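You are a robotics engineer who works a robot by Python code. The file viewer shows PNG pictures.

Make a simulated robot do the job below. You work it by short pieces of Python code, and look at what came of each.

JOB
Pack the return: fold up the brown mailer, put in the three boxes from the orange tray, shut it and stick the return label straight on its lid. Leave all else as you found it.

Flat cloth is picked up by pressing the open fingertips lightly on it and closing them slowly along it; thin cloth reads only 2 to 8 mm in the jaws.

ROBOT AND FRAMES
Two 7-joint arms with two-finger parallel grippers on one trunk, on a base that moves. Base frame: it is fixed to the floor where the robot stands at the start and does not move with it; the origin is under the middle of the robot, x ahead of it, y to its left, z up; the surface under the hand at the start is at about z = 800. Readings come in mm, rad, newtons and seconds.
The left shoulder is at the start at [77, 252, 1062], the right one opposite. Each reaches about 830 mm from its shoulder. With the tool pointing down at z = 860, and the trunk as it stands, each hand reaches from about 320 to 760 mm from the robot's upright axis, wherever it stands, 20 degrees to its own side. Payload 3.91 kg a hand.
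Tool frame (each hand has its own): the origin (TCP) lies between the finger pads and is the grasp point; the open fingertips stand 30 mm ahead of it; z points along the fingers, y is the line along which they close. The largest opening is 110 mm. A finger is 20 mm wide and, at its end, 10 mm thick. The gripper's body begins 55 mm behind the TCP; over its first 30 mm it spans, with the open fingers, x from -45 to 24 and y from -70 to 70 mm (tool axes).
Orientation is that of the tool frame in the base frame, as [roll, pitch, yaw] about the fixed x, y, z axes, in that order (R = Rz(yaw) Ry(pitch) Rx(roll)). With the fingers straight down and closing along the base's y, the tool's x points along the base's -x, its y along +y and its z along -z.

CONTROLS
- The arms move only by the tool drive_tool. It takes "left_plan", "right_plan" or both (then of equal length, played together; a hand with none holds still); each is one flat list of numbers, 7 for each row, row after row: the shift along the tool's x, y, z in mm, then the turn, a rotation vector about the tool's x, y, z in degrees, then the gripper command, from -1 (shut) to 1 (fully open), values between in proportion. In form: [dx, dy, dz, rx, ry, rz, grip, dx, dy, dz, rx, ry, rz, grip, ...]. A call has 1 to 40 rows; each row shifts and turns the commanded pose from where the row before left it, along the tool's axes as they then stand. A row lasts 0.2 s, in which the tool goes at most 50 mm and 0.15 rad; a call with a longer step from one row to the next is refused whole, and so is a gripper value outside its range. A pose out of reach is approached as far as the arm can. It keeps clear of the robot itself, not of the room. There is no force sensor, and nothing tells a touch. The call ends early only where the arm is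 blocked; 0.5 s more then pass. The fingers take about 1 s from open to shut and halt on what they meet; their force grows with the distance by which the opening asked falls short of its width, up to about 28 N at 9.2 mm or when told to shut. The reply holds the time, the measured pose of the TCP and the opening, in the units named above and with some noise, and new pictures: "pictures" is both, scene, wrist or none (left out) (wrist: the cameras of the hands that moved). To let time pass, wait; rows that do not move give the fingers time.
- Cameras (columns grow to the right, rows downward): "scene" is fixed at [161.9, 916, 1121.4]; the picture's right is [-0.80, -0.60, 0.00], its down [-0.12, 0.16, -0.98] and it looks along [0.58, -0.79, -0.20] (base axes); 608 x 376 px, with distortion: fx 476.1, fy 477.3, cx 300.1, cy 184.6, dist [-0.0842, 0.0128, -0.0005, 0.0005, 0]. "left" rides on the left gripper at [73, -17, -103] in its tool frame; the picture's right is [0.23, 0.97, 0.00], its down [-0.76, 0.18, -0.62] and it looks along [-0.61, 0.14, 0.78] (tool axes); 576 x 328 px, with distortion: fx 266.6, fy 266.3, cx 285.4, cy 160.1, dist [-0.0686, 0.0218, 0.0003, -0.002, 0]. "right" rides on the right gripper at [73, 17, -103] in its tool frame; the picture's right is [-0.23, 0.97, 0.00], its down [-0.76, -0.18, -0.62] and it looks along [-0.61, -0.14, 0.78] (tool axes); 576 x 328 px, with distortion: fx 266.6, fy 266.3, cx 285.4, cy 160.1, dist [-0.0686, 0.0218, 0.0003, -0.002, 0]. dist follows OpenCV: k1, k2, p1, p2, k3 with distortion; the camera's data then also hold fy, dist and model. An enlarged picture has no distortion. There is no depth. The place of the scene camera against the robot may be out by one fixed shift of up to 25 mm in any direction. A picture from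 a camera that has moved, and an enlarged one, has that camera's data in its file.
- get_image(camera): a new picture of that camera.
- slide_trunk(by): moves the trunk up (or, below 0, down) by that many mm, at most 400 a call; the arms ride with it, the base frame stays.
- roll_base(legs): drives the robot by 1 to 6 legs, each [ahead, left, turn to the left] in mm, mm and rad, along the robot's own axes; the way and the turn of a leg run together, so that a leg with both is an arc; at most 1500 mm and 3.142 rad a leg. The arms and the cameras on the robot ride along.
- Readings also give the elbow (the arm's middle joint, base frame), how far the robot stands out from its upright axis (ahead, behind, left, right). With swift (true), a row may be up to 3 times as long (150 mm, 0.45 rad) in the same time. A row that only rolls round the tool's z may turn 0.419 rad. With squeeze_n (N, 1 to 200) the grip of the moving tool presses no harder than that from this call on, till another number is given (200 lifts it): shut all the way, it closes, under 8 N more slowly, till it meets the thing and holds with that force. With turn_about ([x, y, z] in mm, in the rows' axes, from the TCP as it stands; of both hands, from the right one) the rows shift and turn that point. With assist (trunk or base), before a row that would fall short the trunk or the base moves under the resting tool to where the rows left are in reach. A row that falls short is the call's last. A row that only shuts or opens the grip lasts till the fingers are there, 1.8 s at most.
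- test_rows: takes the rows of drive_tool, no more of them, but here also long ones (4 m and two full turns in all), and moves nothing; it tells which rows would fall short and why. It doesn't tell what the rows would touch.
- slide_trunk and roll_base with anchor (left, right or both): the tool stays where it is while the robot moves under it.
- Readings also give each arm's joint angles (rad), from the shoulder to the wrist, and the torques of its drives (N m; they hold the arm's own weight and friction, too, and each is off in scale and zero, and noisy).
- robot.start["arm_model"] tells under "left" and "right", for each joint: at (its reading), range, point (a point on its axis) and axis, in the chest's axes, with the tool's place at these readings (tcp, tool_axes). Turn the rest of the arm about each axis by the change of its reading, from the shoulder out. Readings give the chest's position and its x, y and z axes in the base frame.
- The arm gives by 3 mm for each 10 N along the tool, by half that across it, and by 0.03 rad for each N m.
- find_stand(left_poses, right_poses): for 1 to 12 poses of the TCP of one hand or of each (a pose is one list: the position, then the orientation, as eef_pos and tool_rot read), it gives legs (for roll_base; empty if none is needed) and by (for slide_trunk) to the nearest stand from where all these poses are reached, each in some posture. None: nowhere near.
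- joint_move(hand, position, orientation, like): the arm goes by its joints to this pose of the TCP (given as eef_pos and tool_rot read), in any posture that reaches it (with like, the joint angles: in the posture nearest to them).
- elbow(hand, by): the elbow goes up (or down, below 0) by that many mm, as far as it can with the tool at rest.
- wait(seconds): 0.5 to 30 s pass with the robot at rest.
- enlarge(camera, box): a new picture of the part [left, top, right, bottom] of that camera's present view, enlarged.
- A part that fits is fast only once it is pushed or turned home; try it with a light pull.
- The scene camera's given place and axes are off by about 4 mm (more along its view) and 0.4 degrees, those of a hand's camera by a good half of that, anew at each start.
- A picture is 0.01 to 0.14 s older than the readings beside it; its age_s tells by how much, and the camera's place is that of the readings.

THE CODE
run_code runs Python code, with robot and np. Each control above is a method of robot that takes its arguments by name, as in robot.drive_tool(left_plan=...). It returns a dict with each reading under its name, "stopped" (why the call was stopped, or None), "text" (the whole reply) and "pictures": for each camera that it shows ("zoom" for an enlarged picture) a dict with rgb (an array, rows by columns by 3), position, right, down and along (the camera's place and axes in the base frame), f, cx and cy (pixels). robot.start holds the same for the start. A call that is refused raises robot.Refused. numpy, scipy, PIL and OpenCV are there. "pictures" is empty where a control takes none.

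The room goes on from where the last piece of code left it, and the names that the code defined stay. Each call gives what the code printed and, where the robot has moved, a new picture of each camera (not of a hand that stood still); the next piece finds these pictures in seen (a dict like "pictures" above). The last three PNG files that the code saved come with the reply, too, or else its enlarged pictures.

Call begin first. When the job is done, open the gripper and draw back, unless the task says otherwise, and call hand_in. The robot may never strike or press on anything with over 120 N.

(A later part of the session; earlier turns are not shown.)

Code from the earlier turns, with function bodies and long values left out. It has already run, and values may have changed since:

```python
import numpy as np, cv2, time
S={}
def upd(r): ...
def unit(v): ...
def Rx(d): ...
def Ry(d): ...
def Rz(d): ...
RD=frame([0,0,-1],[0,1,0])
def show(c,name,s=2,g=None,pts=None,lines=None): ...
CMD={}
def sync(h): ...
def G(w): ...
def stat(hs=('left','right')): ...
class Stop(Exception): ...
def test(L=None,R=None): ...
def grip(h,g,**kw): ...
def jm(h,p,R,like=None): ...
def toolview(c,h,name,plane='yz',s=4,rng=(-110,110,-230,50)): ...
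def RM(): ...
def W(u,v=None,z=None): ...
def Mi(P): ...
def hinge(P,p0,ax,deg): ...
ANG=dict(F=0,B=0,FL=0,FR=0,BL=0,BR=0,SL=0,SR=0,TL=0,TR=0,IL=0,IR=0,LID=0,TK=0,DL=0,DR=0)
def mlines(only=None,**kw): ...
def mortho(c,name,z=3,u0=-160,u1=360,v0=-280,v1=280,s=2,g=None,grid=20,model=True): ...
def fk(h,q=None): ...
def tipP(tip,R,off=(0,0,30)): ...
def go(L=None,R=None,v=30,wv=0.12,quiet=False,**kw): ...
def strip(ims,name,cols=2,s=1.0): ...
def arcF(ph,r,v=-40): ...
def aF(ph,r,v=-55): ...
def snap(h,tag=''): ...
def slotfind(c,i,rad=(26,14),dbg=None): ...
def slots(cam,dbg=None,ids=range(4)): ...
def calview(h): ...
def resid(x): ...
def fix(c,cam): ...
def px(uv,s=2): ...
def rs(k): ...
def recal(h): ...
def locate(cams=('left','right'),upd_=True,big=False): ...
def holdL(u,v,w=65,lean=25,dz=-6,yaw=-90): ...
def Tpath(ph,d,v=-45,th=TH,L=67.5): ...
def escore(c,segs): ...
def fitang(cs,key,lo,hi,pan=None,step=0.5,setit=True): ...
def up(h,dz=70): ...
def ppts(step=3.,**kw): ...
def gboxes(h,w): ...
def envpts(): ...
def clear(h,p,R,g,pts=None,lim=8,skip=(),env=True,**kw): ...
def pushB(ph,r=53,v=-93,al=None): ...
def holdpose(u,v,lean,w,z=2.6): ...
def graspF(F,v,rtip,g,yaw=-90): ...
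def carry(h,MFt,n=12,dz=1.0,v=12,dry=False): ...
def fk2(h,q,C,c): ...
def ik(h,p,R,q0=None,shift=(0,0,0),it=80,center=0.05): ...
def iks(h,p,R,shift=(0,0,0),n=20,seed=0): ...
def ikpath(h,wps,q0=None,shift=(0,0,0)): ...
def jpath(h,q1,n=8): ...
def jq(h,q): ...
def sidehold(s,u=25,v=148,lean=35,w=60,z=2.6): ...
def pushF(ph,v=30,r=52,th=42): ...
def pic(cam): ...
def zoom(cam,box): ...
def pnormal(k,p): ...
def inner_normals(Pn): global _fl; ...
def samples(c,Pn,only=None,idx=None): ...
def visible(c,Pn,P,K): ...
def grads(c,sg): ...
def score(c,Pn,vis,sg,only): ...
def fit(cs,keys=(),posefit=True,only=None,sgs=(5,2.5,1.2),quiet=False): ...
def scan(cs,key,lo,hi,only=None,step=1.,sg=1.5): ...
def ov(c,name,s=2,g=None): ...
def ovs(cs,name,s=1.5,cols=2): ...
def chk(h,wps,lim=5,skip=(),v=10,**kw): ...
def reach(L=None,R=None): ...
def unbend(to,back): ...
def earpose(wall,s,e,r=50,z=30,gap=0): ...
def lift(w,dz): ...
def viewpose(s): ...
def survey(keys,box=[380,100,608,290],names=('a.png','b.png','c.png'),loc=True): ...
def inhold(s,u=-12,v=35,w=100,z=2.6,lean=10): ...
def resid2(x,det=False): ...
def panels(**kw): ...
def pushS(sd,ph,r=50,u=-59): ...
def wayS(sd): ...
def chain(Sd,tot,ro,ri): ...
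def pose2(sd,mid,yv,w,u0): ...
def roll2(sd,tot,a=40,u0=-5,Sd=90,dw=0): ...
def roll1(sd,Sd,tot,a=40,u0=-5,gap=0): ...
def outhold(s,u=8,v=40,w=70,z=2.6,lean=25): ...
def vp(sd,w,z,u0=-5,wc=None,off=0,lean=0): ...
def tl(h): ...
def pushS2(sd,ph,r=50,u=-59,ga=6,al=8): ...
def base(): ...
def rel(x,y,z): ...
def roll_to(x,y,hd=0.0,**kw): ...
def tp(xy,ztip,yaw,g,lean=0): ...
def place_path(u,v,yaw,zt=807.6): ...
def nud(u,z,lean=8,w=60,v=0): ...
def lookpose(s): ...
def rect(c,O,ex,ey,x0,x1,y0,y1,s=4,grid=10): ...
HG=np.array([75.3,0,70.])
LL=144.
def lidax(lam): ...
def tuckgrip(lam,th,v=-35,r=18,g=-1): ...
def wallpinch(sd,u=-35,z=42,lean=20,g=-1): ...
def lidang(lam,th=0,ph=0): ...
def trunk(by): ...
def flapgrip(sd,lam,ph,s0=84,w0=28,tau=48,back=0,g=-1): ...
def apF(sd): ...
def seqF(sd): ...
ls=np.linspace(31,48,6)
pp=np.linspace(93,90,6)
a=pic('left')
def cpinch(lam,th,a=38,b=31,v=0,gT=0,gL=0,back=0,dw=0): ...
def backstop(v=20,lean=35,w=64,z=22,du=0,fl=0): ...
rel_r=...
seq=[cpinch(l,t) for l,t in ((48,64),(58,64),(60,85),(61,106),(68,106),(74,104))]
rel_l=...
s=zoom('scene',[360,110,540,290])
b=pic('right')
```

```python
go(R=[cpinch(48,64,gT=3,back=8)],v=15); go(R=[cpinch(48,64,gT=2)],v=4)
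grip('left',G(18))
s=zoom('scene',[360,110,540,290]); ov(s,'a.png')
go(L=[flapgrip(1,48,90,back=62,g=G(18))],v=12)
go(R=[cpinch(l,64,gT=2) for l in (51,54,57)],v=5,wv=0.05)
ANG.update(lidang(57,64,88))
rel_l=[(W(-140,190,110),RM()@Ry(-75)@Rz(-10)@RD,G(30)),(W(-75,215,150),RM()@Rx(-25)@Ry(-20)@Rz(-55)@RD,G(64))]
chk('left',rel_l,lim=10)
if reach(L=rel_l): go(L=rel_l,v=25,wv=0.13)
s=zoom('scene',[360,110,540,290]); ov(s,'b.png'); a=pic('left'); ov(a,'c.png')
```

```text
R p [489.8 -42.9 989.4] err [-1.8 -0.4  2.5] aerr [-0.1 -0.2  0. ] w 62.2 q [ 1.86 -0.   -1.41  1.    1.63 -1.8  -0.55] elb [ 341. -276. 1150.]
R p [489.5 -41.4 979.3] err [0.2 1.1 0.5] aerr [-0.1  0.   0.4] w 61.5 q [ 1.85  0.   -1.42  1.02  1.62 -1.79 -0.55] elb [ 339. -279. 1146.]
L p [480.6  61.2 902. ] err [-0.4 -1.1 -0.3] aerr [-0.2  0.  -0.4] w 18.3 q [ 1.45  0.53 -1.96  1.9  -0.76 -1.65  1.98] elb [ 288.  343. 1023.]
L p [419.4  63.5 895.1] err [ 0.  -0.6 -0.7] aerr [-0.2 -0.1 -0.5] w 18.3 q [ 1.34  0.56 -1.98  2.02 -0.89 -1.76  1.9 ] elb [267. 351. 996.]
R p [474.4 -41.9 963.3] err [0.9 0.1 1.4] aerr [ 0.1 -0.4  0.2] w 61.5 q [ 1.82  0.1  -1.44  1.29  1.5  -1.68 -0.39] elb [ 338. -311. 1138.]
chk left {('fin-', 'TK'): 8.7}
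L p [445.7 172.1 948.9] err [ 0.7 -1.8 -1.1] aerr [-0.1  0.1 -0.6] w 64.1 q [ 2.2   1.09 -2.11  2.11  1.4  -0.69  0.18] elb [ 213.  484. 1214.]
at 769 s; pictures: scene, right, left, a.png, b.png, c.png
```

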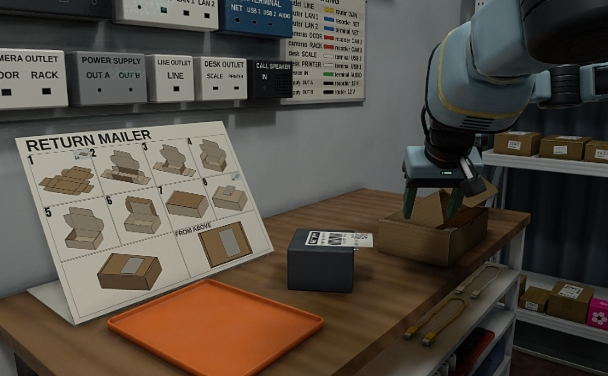

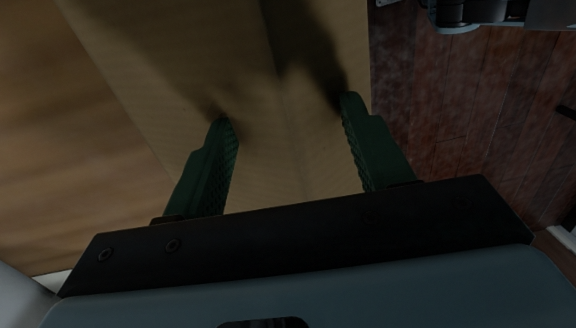

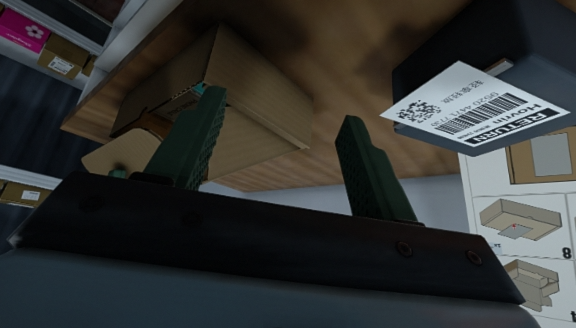

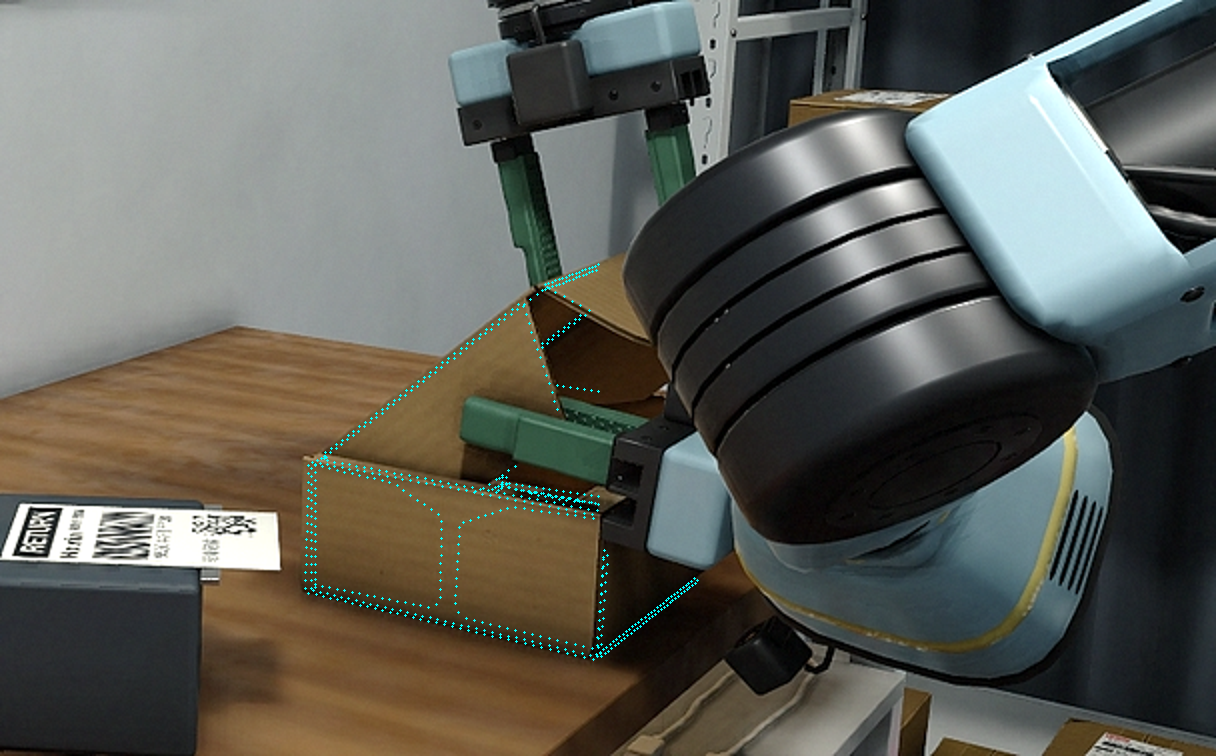

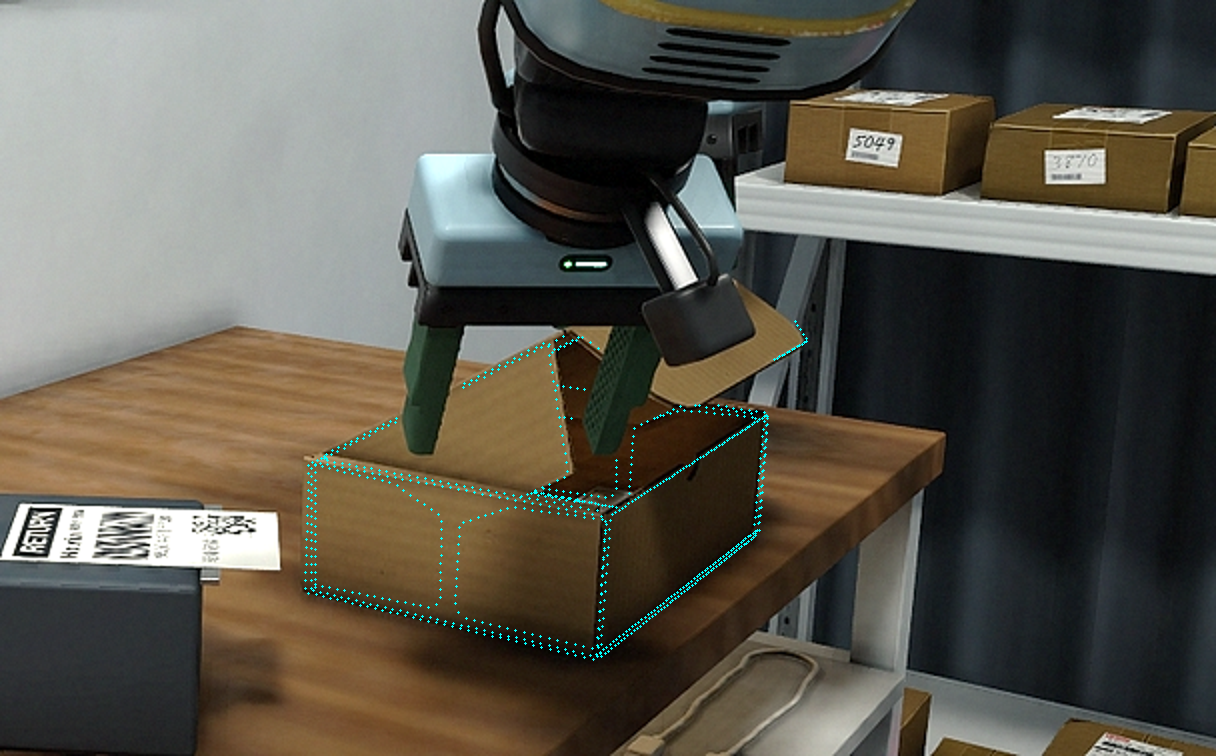

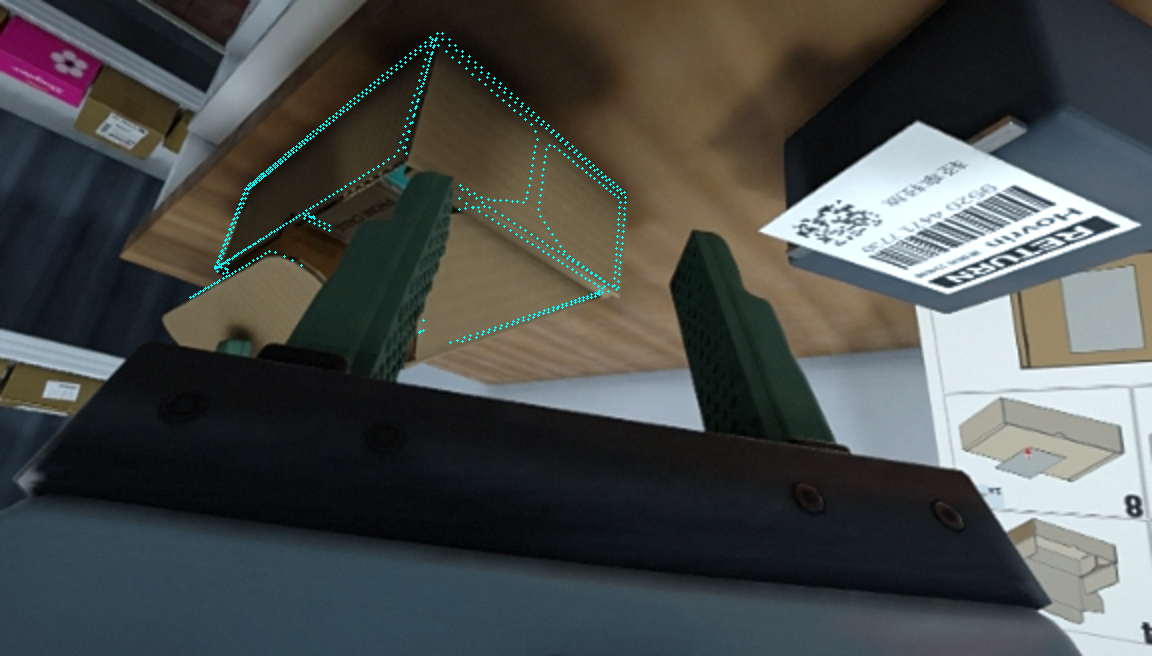

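```python
import io,contextlib
def qreach(**k):
    f=io.StringIO()
    with contextlib.redirect_stdout(f): ok=reach(**k)
    return ok,f.getvalue()[:150]
for kw in (dict(v=25,lean=30,w=50,z=25),dict(v=25,lean=30,w=40,z=30),dict(v=25,lean=20,w=40,z=28),dict(v=25,lean=30,w=50,z=25,fl=8,du=4),dict(v=35,lean=20,w=30,z=32)):
    B0=backstop(**kw); k2=dict(kw); k2['du']=k2.get('du',0)+7; B1=backstop(**k2)
    wp=[(W(60,170,170),RM()@Rx(-25)@Rz(-85)@RD,B0[2]),(B1[0]+RM()@[0,50,75],B1[1],B1[2]),B1,B0]
    print(kw,clear('left',*B0,lim=8),qreach(L=wp))
```

```text
{'v': 25, 'lean': 30, 'w': 50, 'z': 25} [('tip-', 'B', 7.1), ('fin-', 'B', 2.2), ('fin-', 'LID', 1.6), ('body', 'LID', 7.0)] (False, 'left hand would fall short: row 4 (row 4: the arm is stretched; short by 23.0 mm and 0.0 rad; another posture of the arm reaches the last pose; with a')
{'v': 25, 'lean': 30, 'w': 40, 'z': 30} [('tip-', 'B', 7.0), ('fin-', 'B', 2.2), ('fin-', 'LID', 1.6)] (True, '')
{'v': 25, 'lean': 20, 'w': 40, 'z': 28} [('tip-', 'B', 7.0), ('fin-', 'B', 2.2), ('fin-', 'LID', 1.6)] (False, 'left hand would fall short: row 4 (row 4: the arm is stretched; short by 12.0 mm and 0.0 rad; another posture of the arm reaches the last pose; with a')
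{'v': 25, 'lean': 30, 'w': 50, 'z': 25, 'fl': 8, 'du': 4} [('tip-', 'B', 7.5), ('fin-', 'B', -0.3), ('fin-', 'LID', -0.8), ('car-', 'LID', 5.8), ('body', 'LID', -0.2)] (True, '')
{'v': 35, 'lean': 20, 'w': 30, 'z': 32} [('tip-', 'B', 6.9), ('fin-', 'B', 2.2), ('tip-', 'LID', 7.8), ('fin-', 'LID', 1.6)] (True, '')
at 769 s; pictures: scene
```

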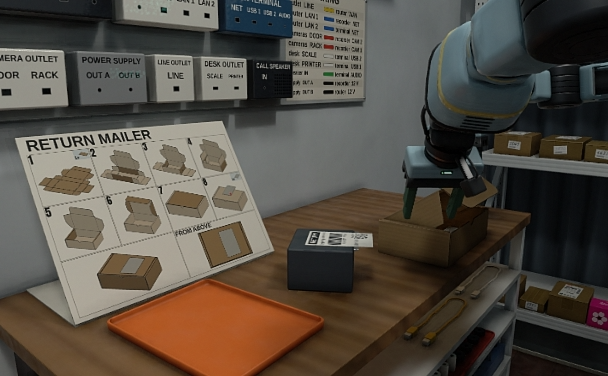

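```python
keep={h:[CMD[h][0].copy(),CMD[h][1].copy(),CMD[h][2]] for h in CMD}
r=upd(robot.slide_trunk(by=-70,anchor='both')); print(r['stopped'],S['chest position']); stat(['left','right'])
r=upd(robot.roll_base(legs=[[22,0,0]],anchor='both')); print(r['stopped'],base()); stat(['left','right'])
for h in ('left','right'):
    g=CMD[h][2]; sync(h); CMD[h][2]=g
recal('left')
for kw in (dict(v=-10,lean=30,w=44,z=28),dict(v=0,lean=30,w=44,z=28),dict(v=10,lean=30,w=40,z=30)):
    B0=backstop(**kw); k2=dict(kw); k2['du']=k2.get('du',0)+7; B1=backstop(**k2)
    wp=[(W(60,170,170),RM()@Rx(-25)@Rz(-85)@RD,B0[2]),(B1[0]+RM()@[0,50,75],B1[1],B1[2]),B1,B0]
    print(kw,clear('left',*B0,lim=8),qreach(L=wp))
print(qreach(R=[cpinch(l,t) for l,t in ((58,64),(60,85),(61,106),(68,106),(74,104))]))
```

```text
None [17.3, -43.0, 1118.8]
L p [444.3 172.6 950.5] err [-0.7 -1.3  0.5] aerr [-0.1 -0.  -0.4] w 64.1 q [ 2.45  1.17 -1.99  2.21  1.55 -0.88  0.16] elb [ 203.  499. 1154.]
R p [473.7 -41.2 963.5] err [0.2 0.8 1.6] aerr [ 0.1 -0.1  0.3] w 61.3 q [ 2.02  0.1  -1.35  1.37  1.57 -1.8  -0.31] elb [ 357. -317. 1097.]
None [-15.   -44.5   -0.04]
L p [444.  172.3 950.2] err [-1.  -1.6  0.2] aerr [-0.1 -0.  -0.4] w 64.1 q [ 2.46  1.22 -1.99  2.29  1.51 -0.9   0.2 ] elb [ 213.  505. 1152.]
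R p [472.4 -41.4 961.8] err [-1.1  0.6 -0.1] aerr [ 0.1 -0.1  0.2] w 61.3 q [ 2.    0.13 -1.34  1.47  1.58 -1.81 -0.24] elb [ 379. -324. 1089.]
recal left [2.1 0.6 0.2] [0. 0. 0.]
{'v': -10, 'lean': 30, 'w': 44, 'z': 28} [('tip-', 'B', 7.1), ('fin-', 'B', 2.2), ('fin-', 'LID', 1.6), ('body', 'LID', 7.8)] (True, '')
{'v': 0, 'lean': 30, 'w': 44, 'z': 28} [('tip-', 'B', 7.1), ('fin-', 'B', 2.2), ('fin-', 'LID', 1.6), ('body', 'LID', 7.8)] (True, '')
{'v': 10, 'lean': 30, 'w': 40, 'z': 30} [('tip-', 'B', 7.0), ('fin-', 'B', 2.2), ('fin-', 'LID', 1.6)] (True, '')
(True, '')
at 774 s; pictures: scene
```

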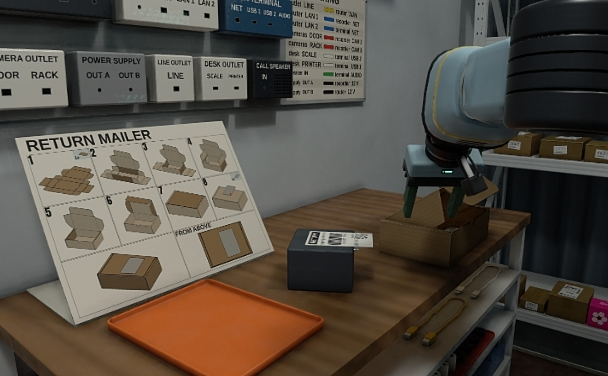

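```python
kw=dict(v=-10,lean=30,w=46,z=28)
B0=backstop(**kw,du=0.8); B1=backstop(**kw,du=8)
wp=[(W(60,170,170),RM()@Rx(-25)@Rz(-85)@RD,B0[2]),(W(122,120,165),B1[1],B1[2]),(B1[0]+RM()@[0,45,70],B1[1],B1[2]),B1]
chk('left',wp,lim=8)
go(L=wp,v=25,wv=0.13); go(L=[B0],v=4)
s=zoom('scene',[340,130,540,290]); ov(s,'a.png'); a=pic('left'); ov(a,'b.png')
```

```text
chk left {}
L p [635.4 -41.7 854. ] err [-0.1  0.1  0. ] aerr [-0.1  0.2  0. ] w 46.4 q [ 2.02  0.21 -1.77  0.92  2.1  -1.05 -1.01] elb [ 400.  236. 1080.]
L p [627.1 -41.7 853.2] err [-1.2 -0.1 -0.8] aerr [-0.1  0.2  0. ] w 46.4 q [ 2.03  0.23 -1.8   0.98  2.11 -1.01 -0.99] elb [ 396.  242. 1086.]
at 778 s; pictures: scene, left, a.png, b.png
```

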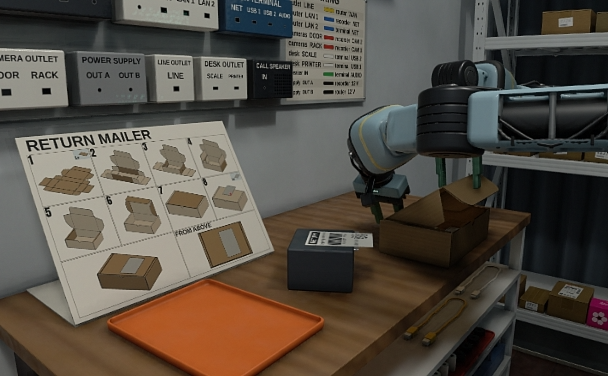

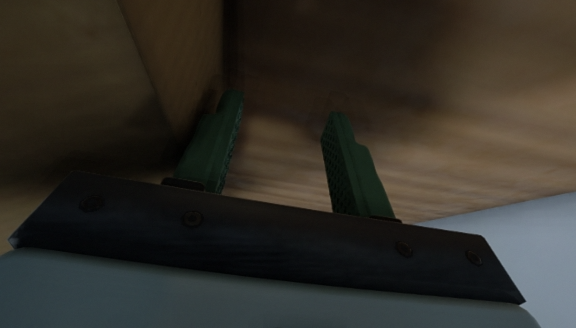

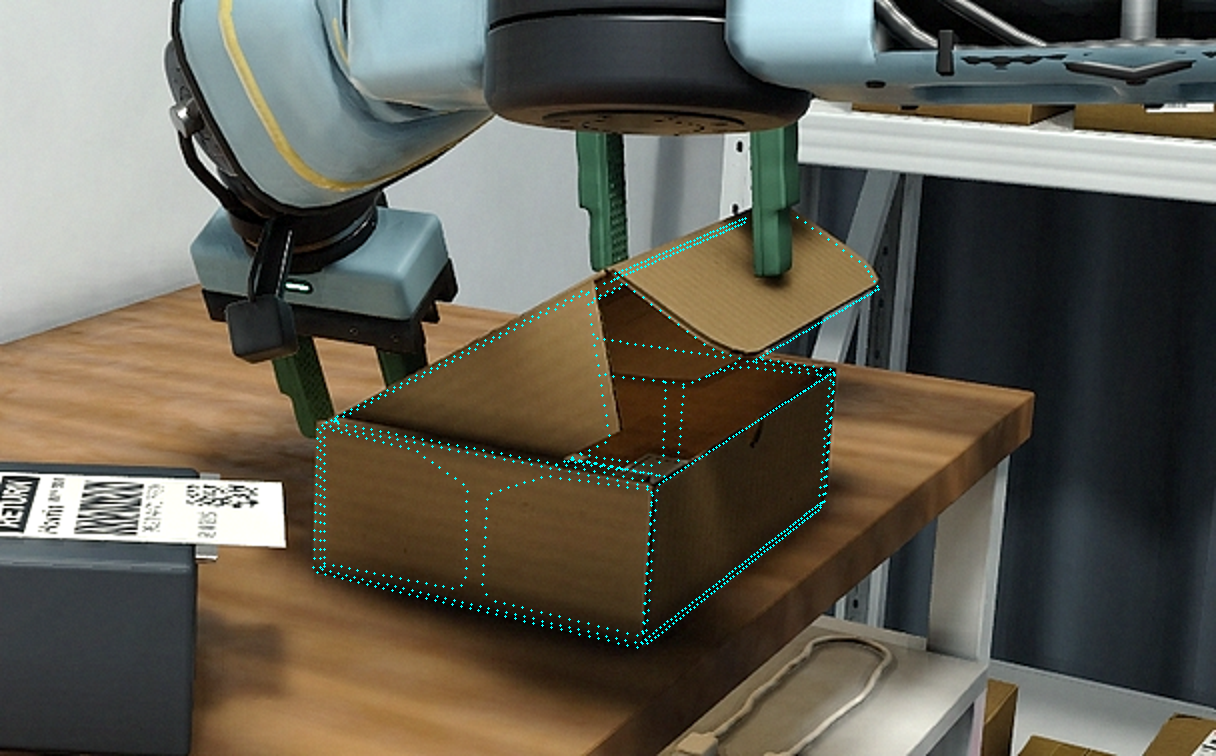

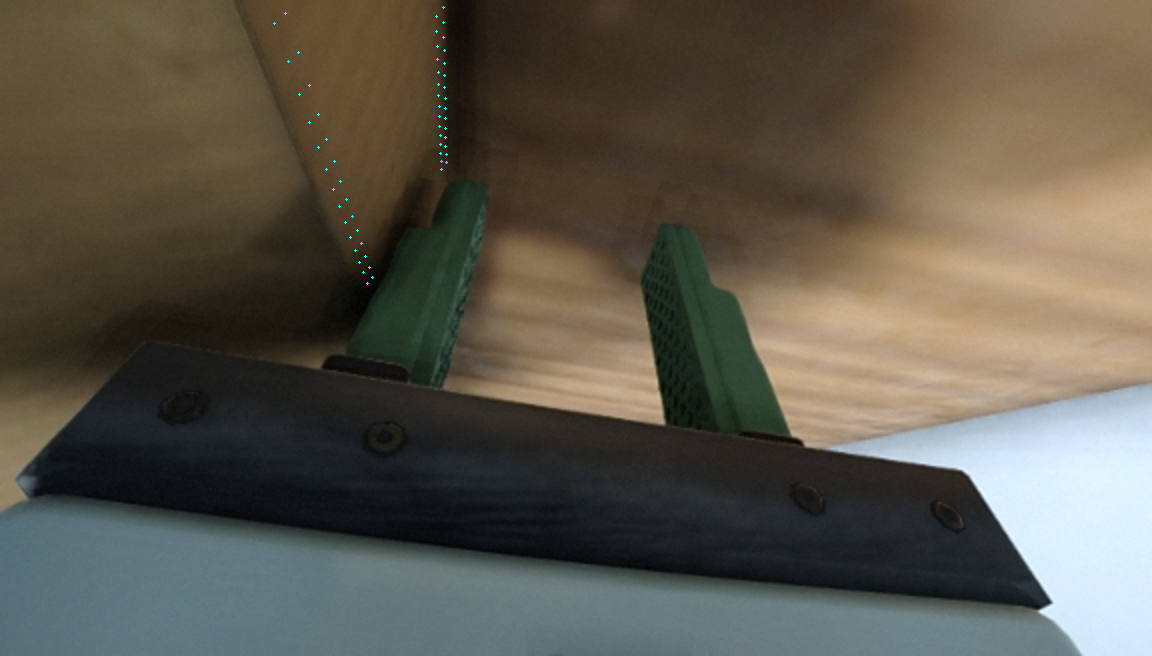

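```python
wp=[cpinch(57,t) for t in np.linspace(66,106,9)]
print(qreach(R=wp))
go(R=wp,v=5,wv=0.05); grip('right',CMD['right'][2]); print('cmd w',(CMD['right'][2]+1)*55); stat(['left'])
ANG.update(lidang(57,100,88)); s=zoom('scene',[400,165,510,255]); scan([s],'LID',50,70); scan([s],'TK',80,115); ov(s,'a.png'); show(s,'b.png'); b=pic('right'); ov(b,'c.png')
```

```text
(True, '')
R p [470.2 -41.1 955. ] err [-2.5  0.9  1.7] aerr [0.3 0.5 0.4] w 44.7 q [ 2.04  0.19 -1.43  1.73  1.34 -1.69 -0.08] elb [ 381. -346. 1102.]
R p [470.5 -41.2 954.8] err [-2.2  0.8  1.5] aerr [0.3 0.6 0.3] w 44.7 q [ 2.04  0.19 -1.43  1.73  1.34 -1.69 -0.08] elb [ 381. -346. 1102.]
cmd w 43.958621363836535
L p [628.1 -41.5 853.7] err [-0.2  0.1 -0.3] aerr [-0.1  0.1  0.1] w 45.3 q [ 2.03  0.23 -1.8   0.97  2.11 -1.01 -1.  ] elb [ 397.  242. 1085.]
scan LID 58.0 59.6 med 34.3
scan TK 96.0 80.4 med 68.4
at 781 s; pictures: scene, right, a.png, b.png, c.png
```

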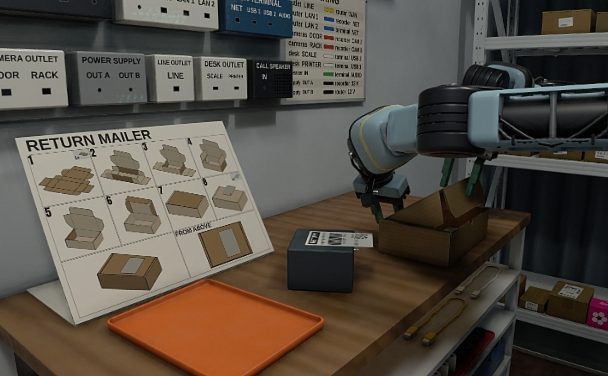

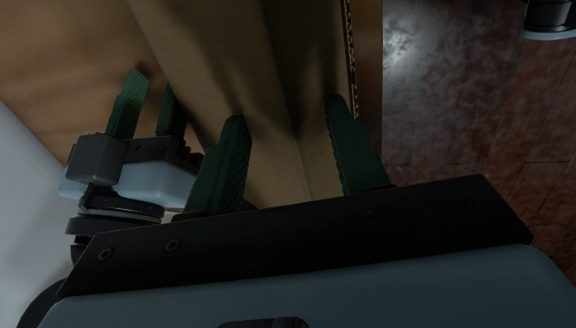

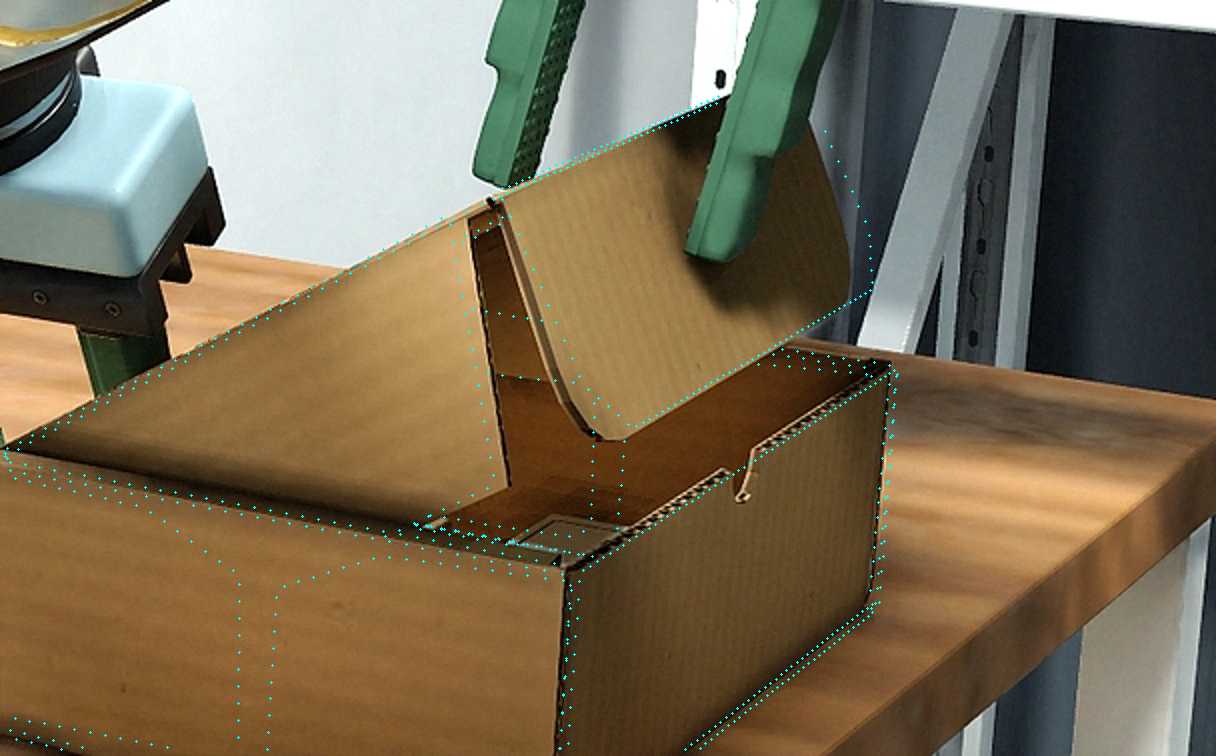

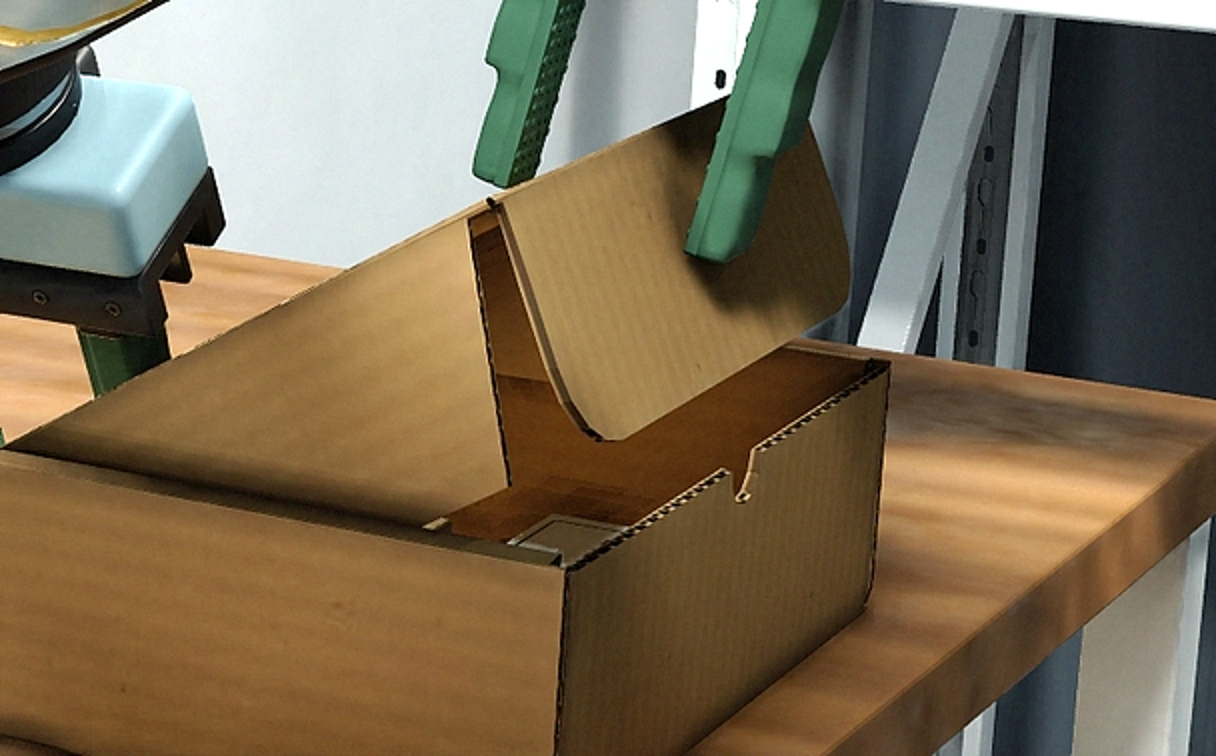

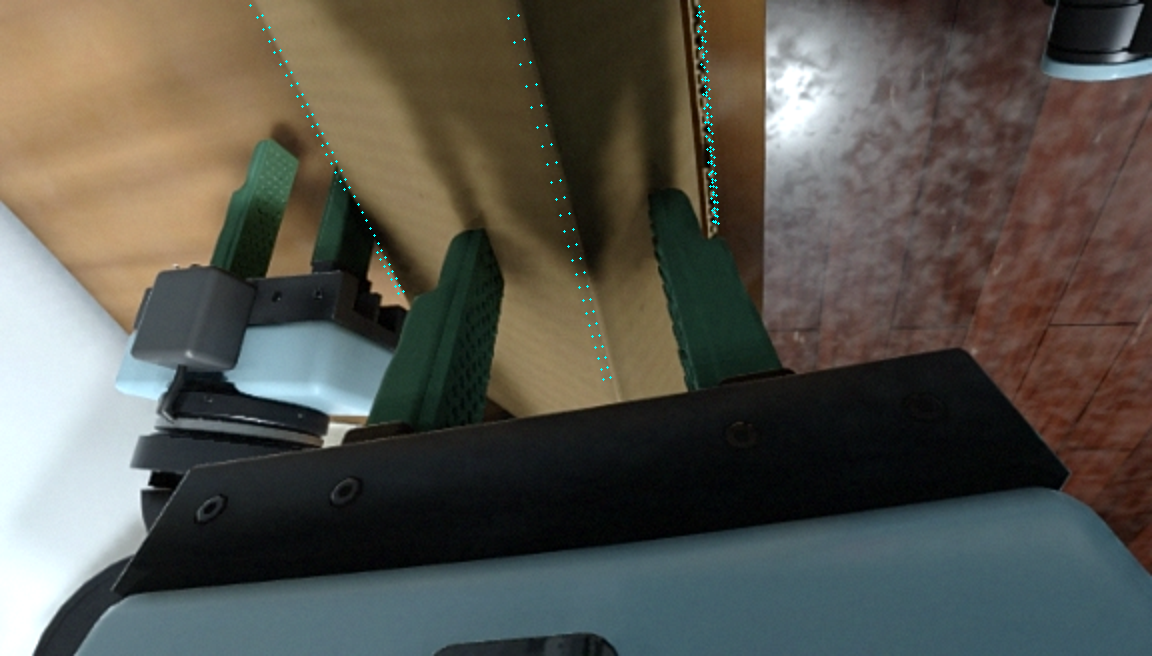

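```python
wp=[cpinch(57.5,110),cpinch(58.5,113),cpinch(60,116),cpinch(62,116)]
go(R=wp,v=4,wv=0.04); grip('right',CMD['right'][2]); print('cmd w',(CMD['right'][2]+1)*55); stat(['left'])
ANG.update(lidang(61,105,88)); s=zoom('scene',[400,175,510,265]); scan([s],'LID',55,70); scan([s],'TK',90,120); ov(s,'a.png'); b=zoom('right',[290,0,420,130]); show(b,'c.png')
def topgap(c):
    Pn=panels(); return Pn['TK'][2:4],Pn['F'][1:3]
print(topgap(s))
```

```text
R p [464.3 -40.5 943.5] err [-2.5  1.3  1.8] aerr [-0.1  0.1  0.1] w 39.5 q [ 2.04  0.2  -1.49  1.84  1.18 -1.67  0.03] elb [ 378. -346. 1099.]
R p [464.3 -40.5 943.5] err [-2.5  1.3  1.8] aerr [-0.1  0.1  0.1] w 39.9 q [ 2.04  0.2  -1.49  1.84  1.18 -1.67  0.03] elb [ 378. -346. 1099.]
cmd w 39.22120503690766
L p [628.4 -41.5 853.7] err [ 0.1  0.1 -0.3] aerr [-0.1  0.1  0.1] w 45.5 q [ 2.03  0.23 -1.8   0.97  2.11 -1.02 -1.  ] elb [ 397.  242. 1085.]
scan LID 62.0 123.6 med 63.9
scan TK 107.0 77.4 med 51.8
(array([[-63.59, -85.51,  81.16],
       [-63.59,  85.51,  81.16]]), array([[ -72.83, -112.97,   69.01],
       [ -72.83,  112.97,   69.01]]))
at 783 s; pictures: scene, right, a.png, c.png
```

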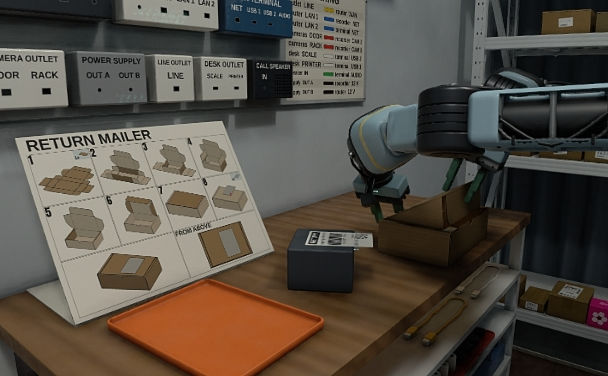

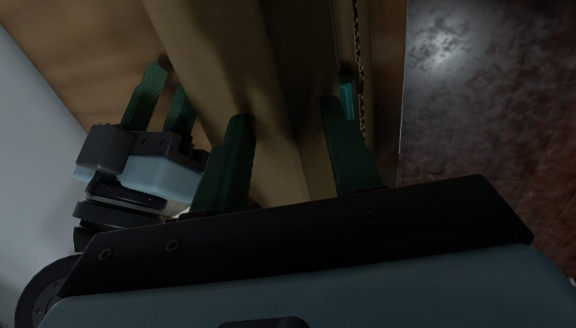

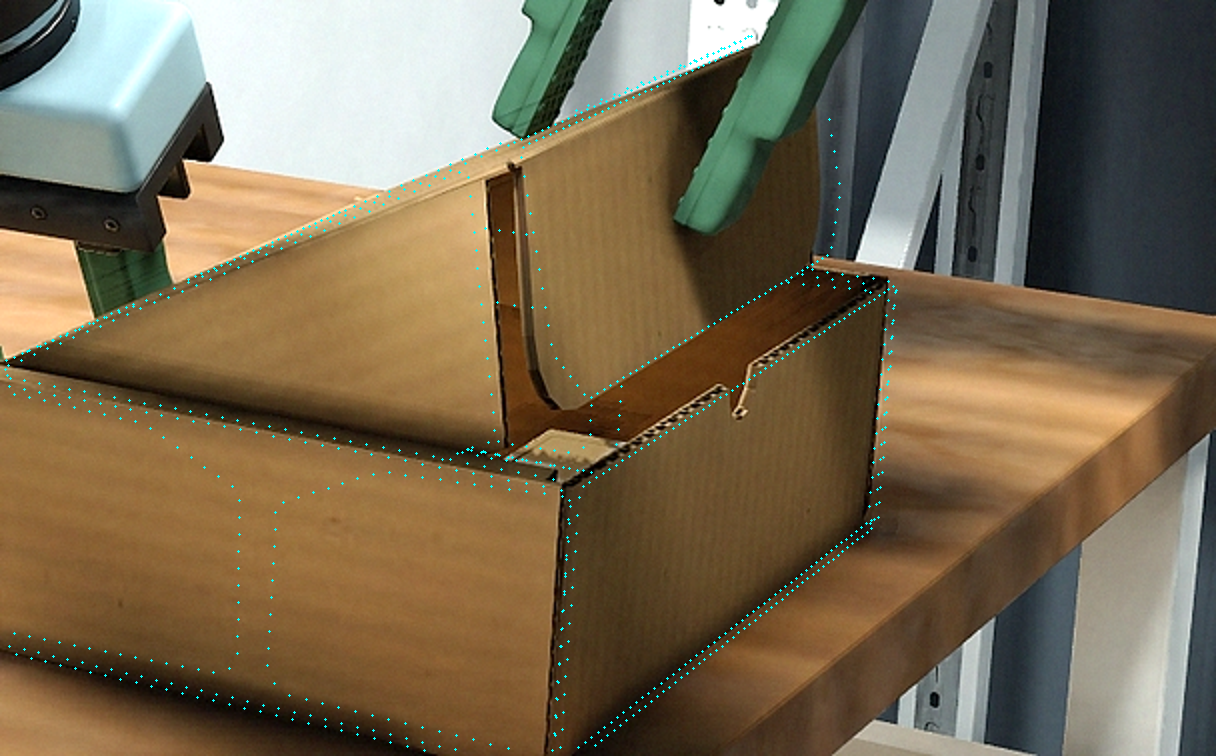

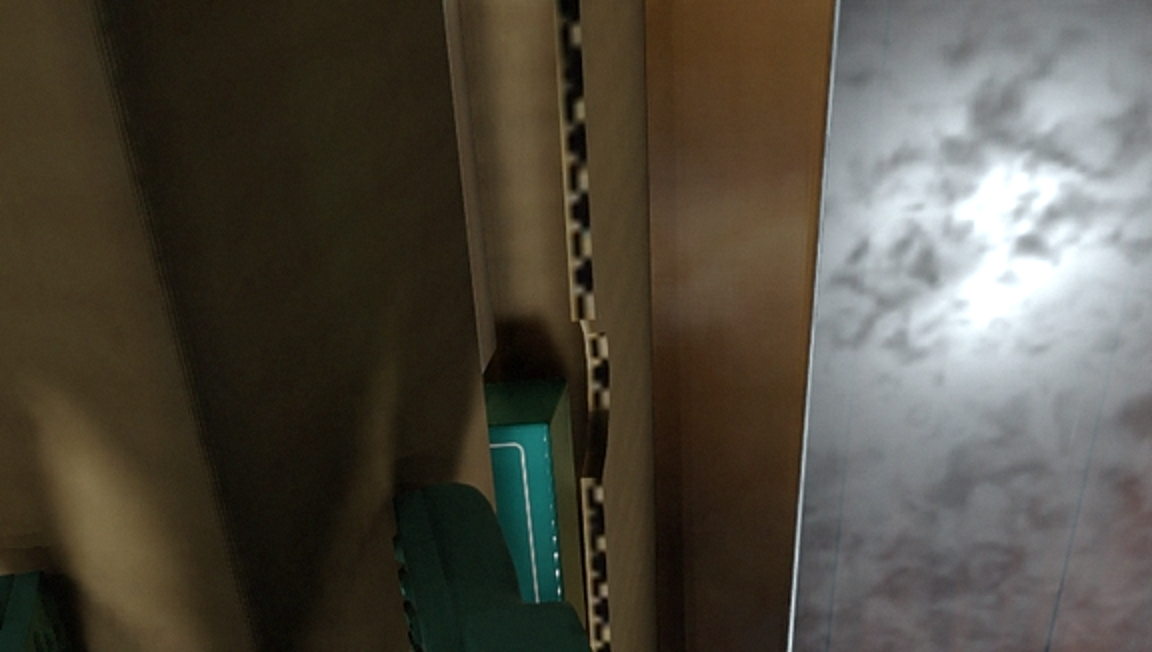

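```python
wp=[cpinch(65,114),cpinch(68,112),cpinch(71,109),cpinch(73,106)]
if reach(R=wp):
    go(R=wp,v=4,wv=0.04)
    ANG.update(lidang(72,101,88)); s=zoom('scene',[400,175,510,265]); show(s,'a.png'); b=zoom('right',[290,0,420,130]); show(b,'b.png')
```

```text
R p [454.2 -41.8 920.1] err [-0.1 -0.4  2.1] aerr [-0.1  0.1  0.2] w 45.4 q [ 2.02  0.21 -1.58  1.95  1.02 -1.65  0.15] elb [ 376. -347. 1091.]
at 785 s; pictures: scene, right, a.png, b.png
```

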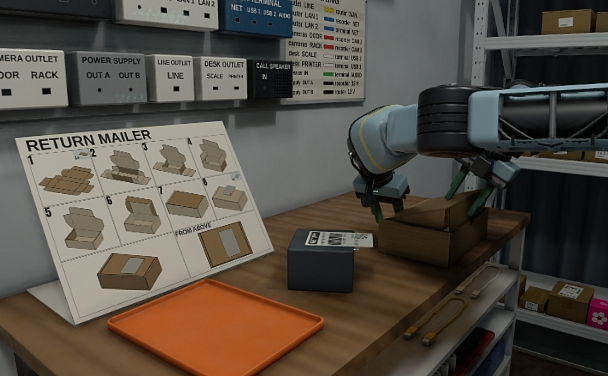

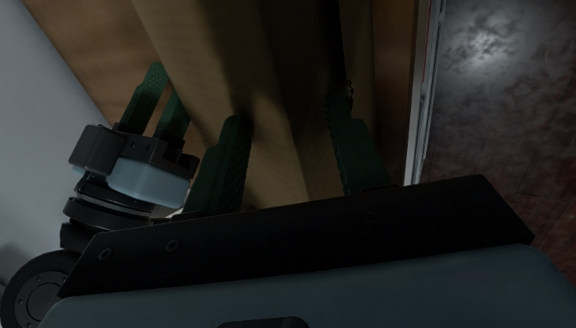

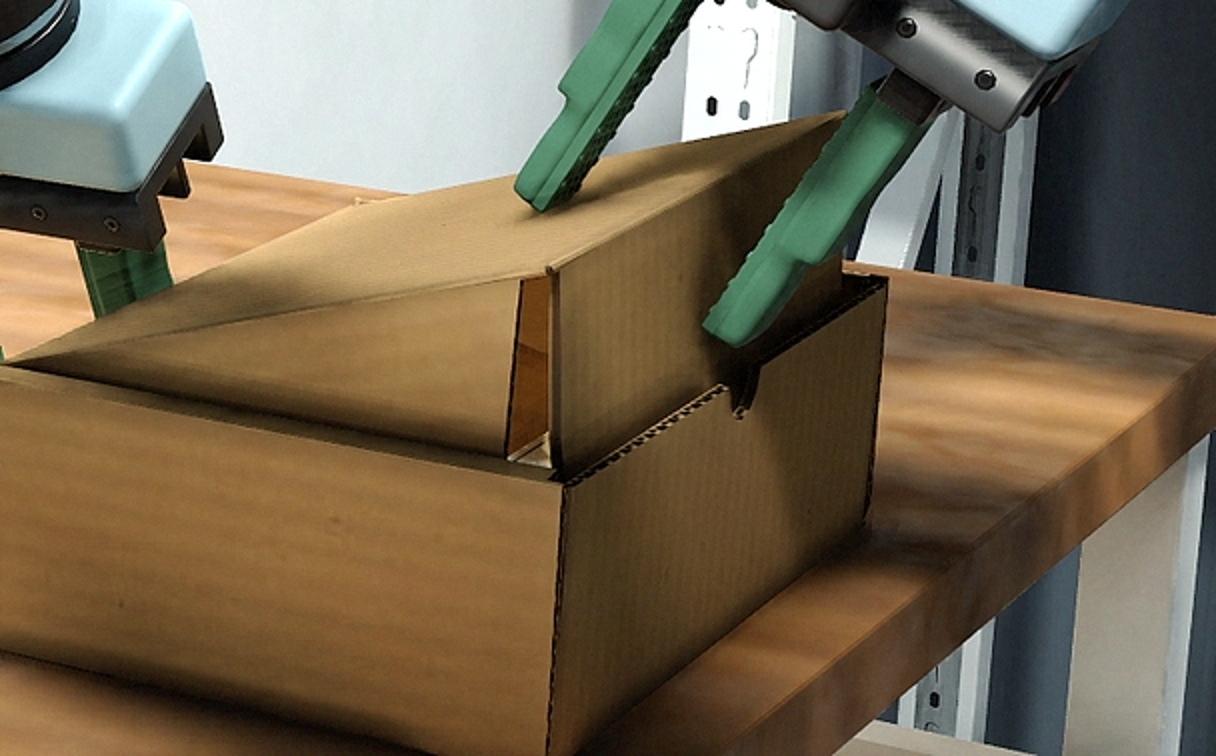

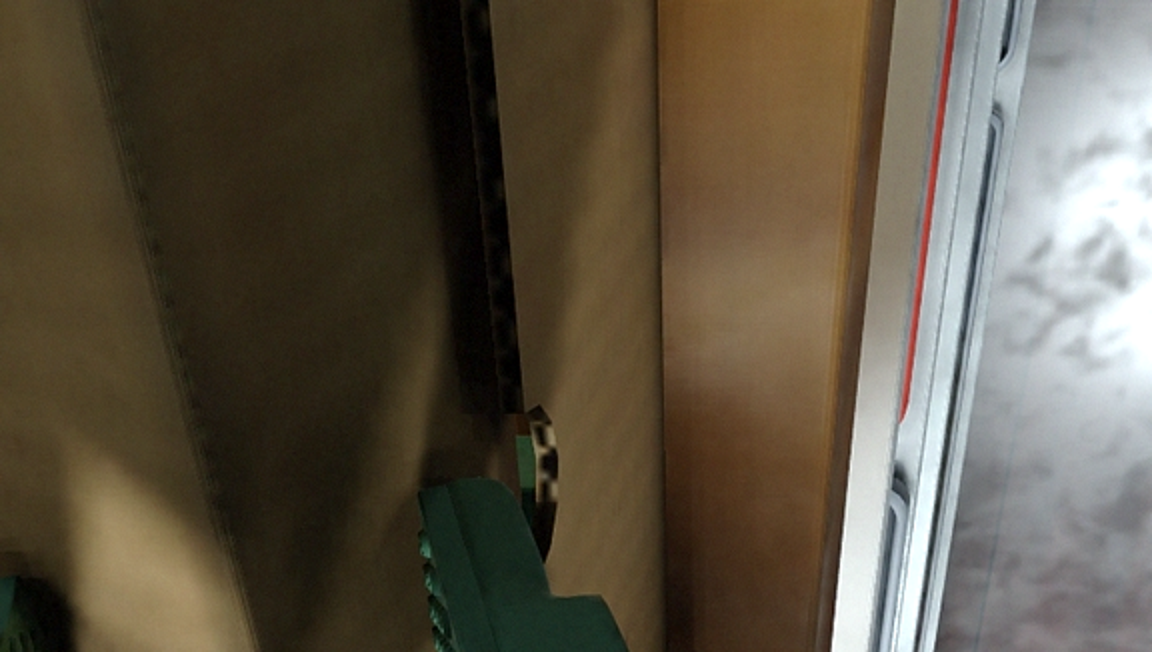

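```python
def lidpush(lam,a=38,w=66,tilt=8,v=0,dz=0):
    d,n=lidax(lam); A=HG+(LL-a)*d+1.3*n+[0,v,dz]; t=np.radians(tilt); y=np.array([-np.cos(t),0,-np.sin(t)]); x=np.array([0,-1.,0])
    R=RM()@np.c_[x,y,np.cross(x,y)]; return tipP(W(A+y*w/2),R),R,G(w)
wp=[lidpush(73.5,w=52,tilt=22),lidpush(74,w=62,tilt=14),lidpush(75)]
go(R=wp,v=4,wv=0.04)
s=zoom('scene',[370,165,510,275]); show(s,'a.png')
go(R=[lidpush(l) for l in (79,83,87,90)],v=4,wv=0.04); stat(['left'])
s=zoom('scene',[370,165,510,275]); show(s,'b.png'); b=pic('right'); show(b,'c.png')
```

```text
R p [450.4 -41.6 926.4] err [ 0.4 -0.3  2.6] aerr [ 0.1 -0.2  0.1] w 65.9 q [ 1.98  0.2  -1.46  1.76  1.35 -1.68 -0.04] elb [ 377. -343. 1080.]
R p [445.8 -40.7 898.4] err [-0.3  0.5  2. ] aerr [ 0.  -0.3  0.2] w 65.5 q [ 1.95  0.2  -1.5   1.77  1.31 -1.63 -0.03] elb [ 377. -344. 1068.]
L p [627.6 -41.7 853.3] err [-0.7 -0.1 -0.7] aerr [-0.1  0.2  0. ] w 46.2 q [ 2.02  0.23 -1.8   0.98  2.11 -1.01 -1.  ] elb [ 400.  244. 1088.]
at 790 s; pictures: scene, right, a.png, b.png, c.png
```

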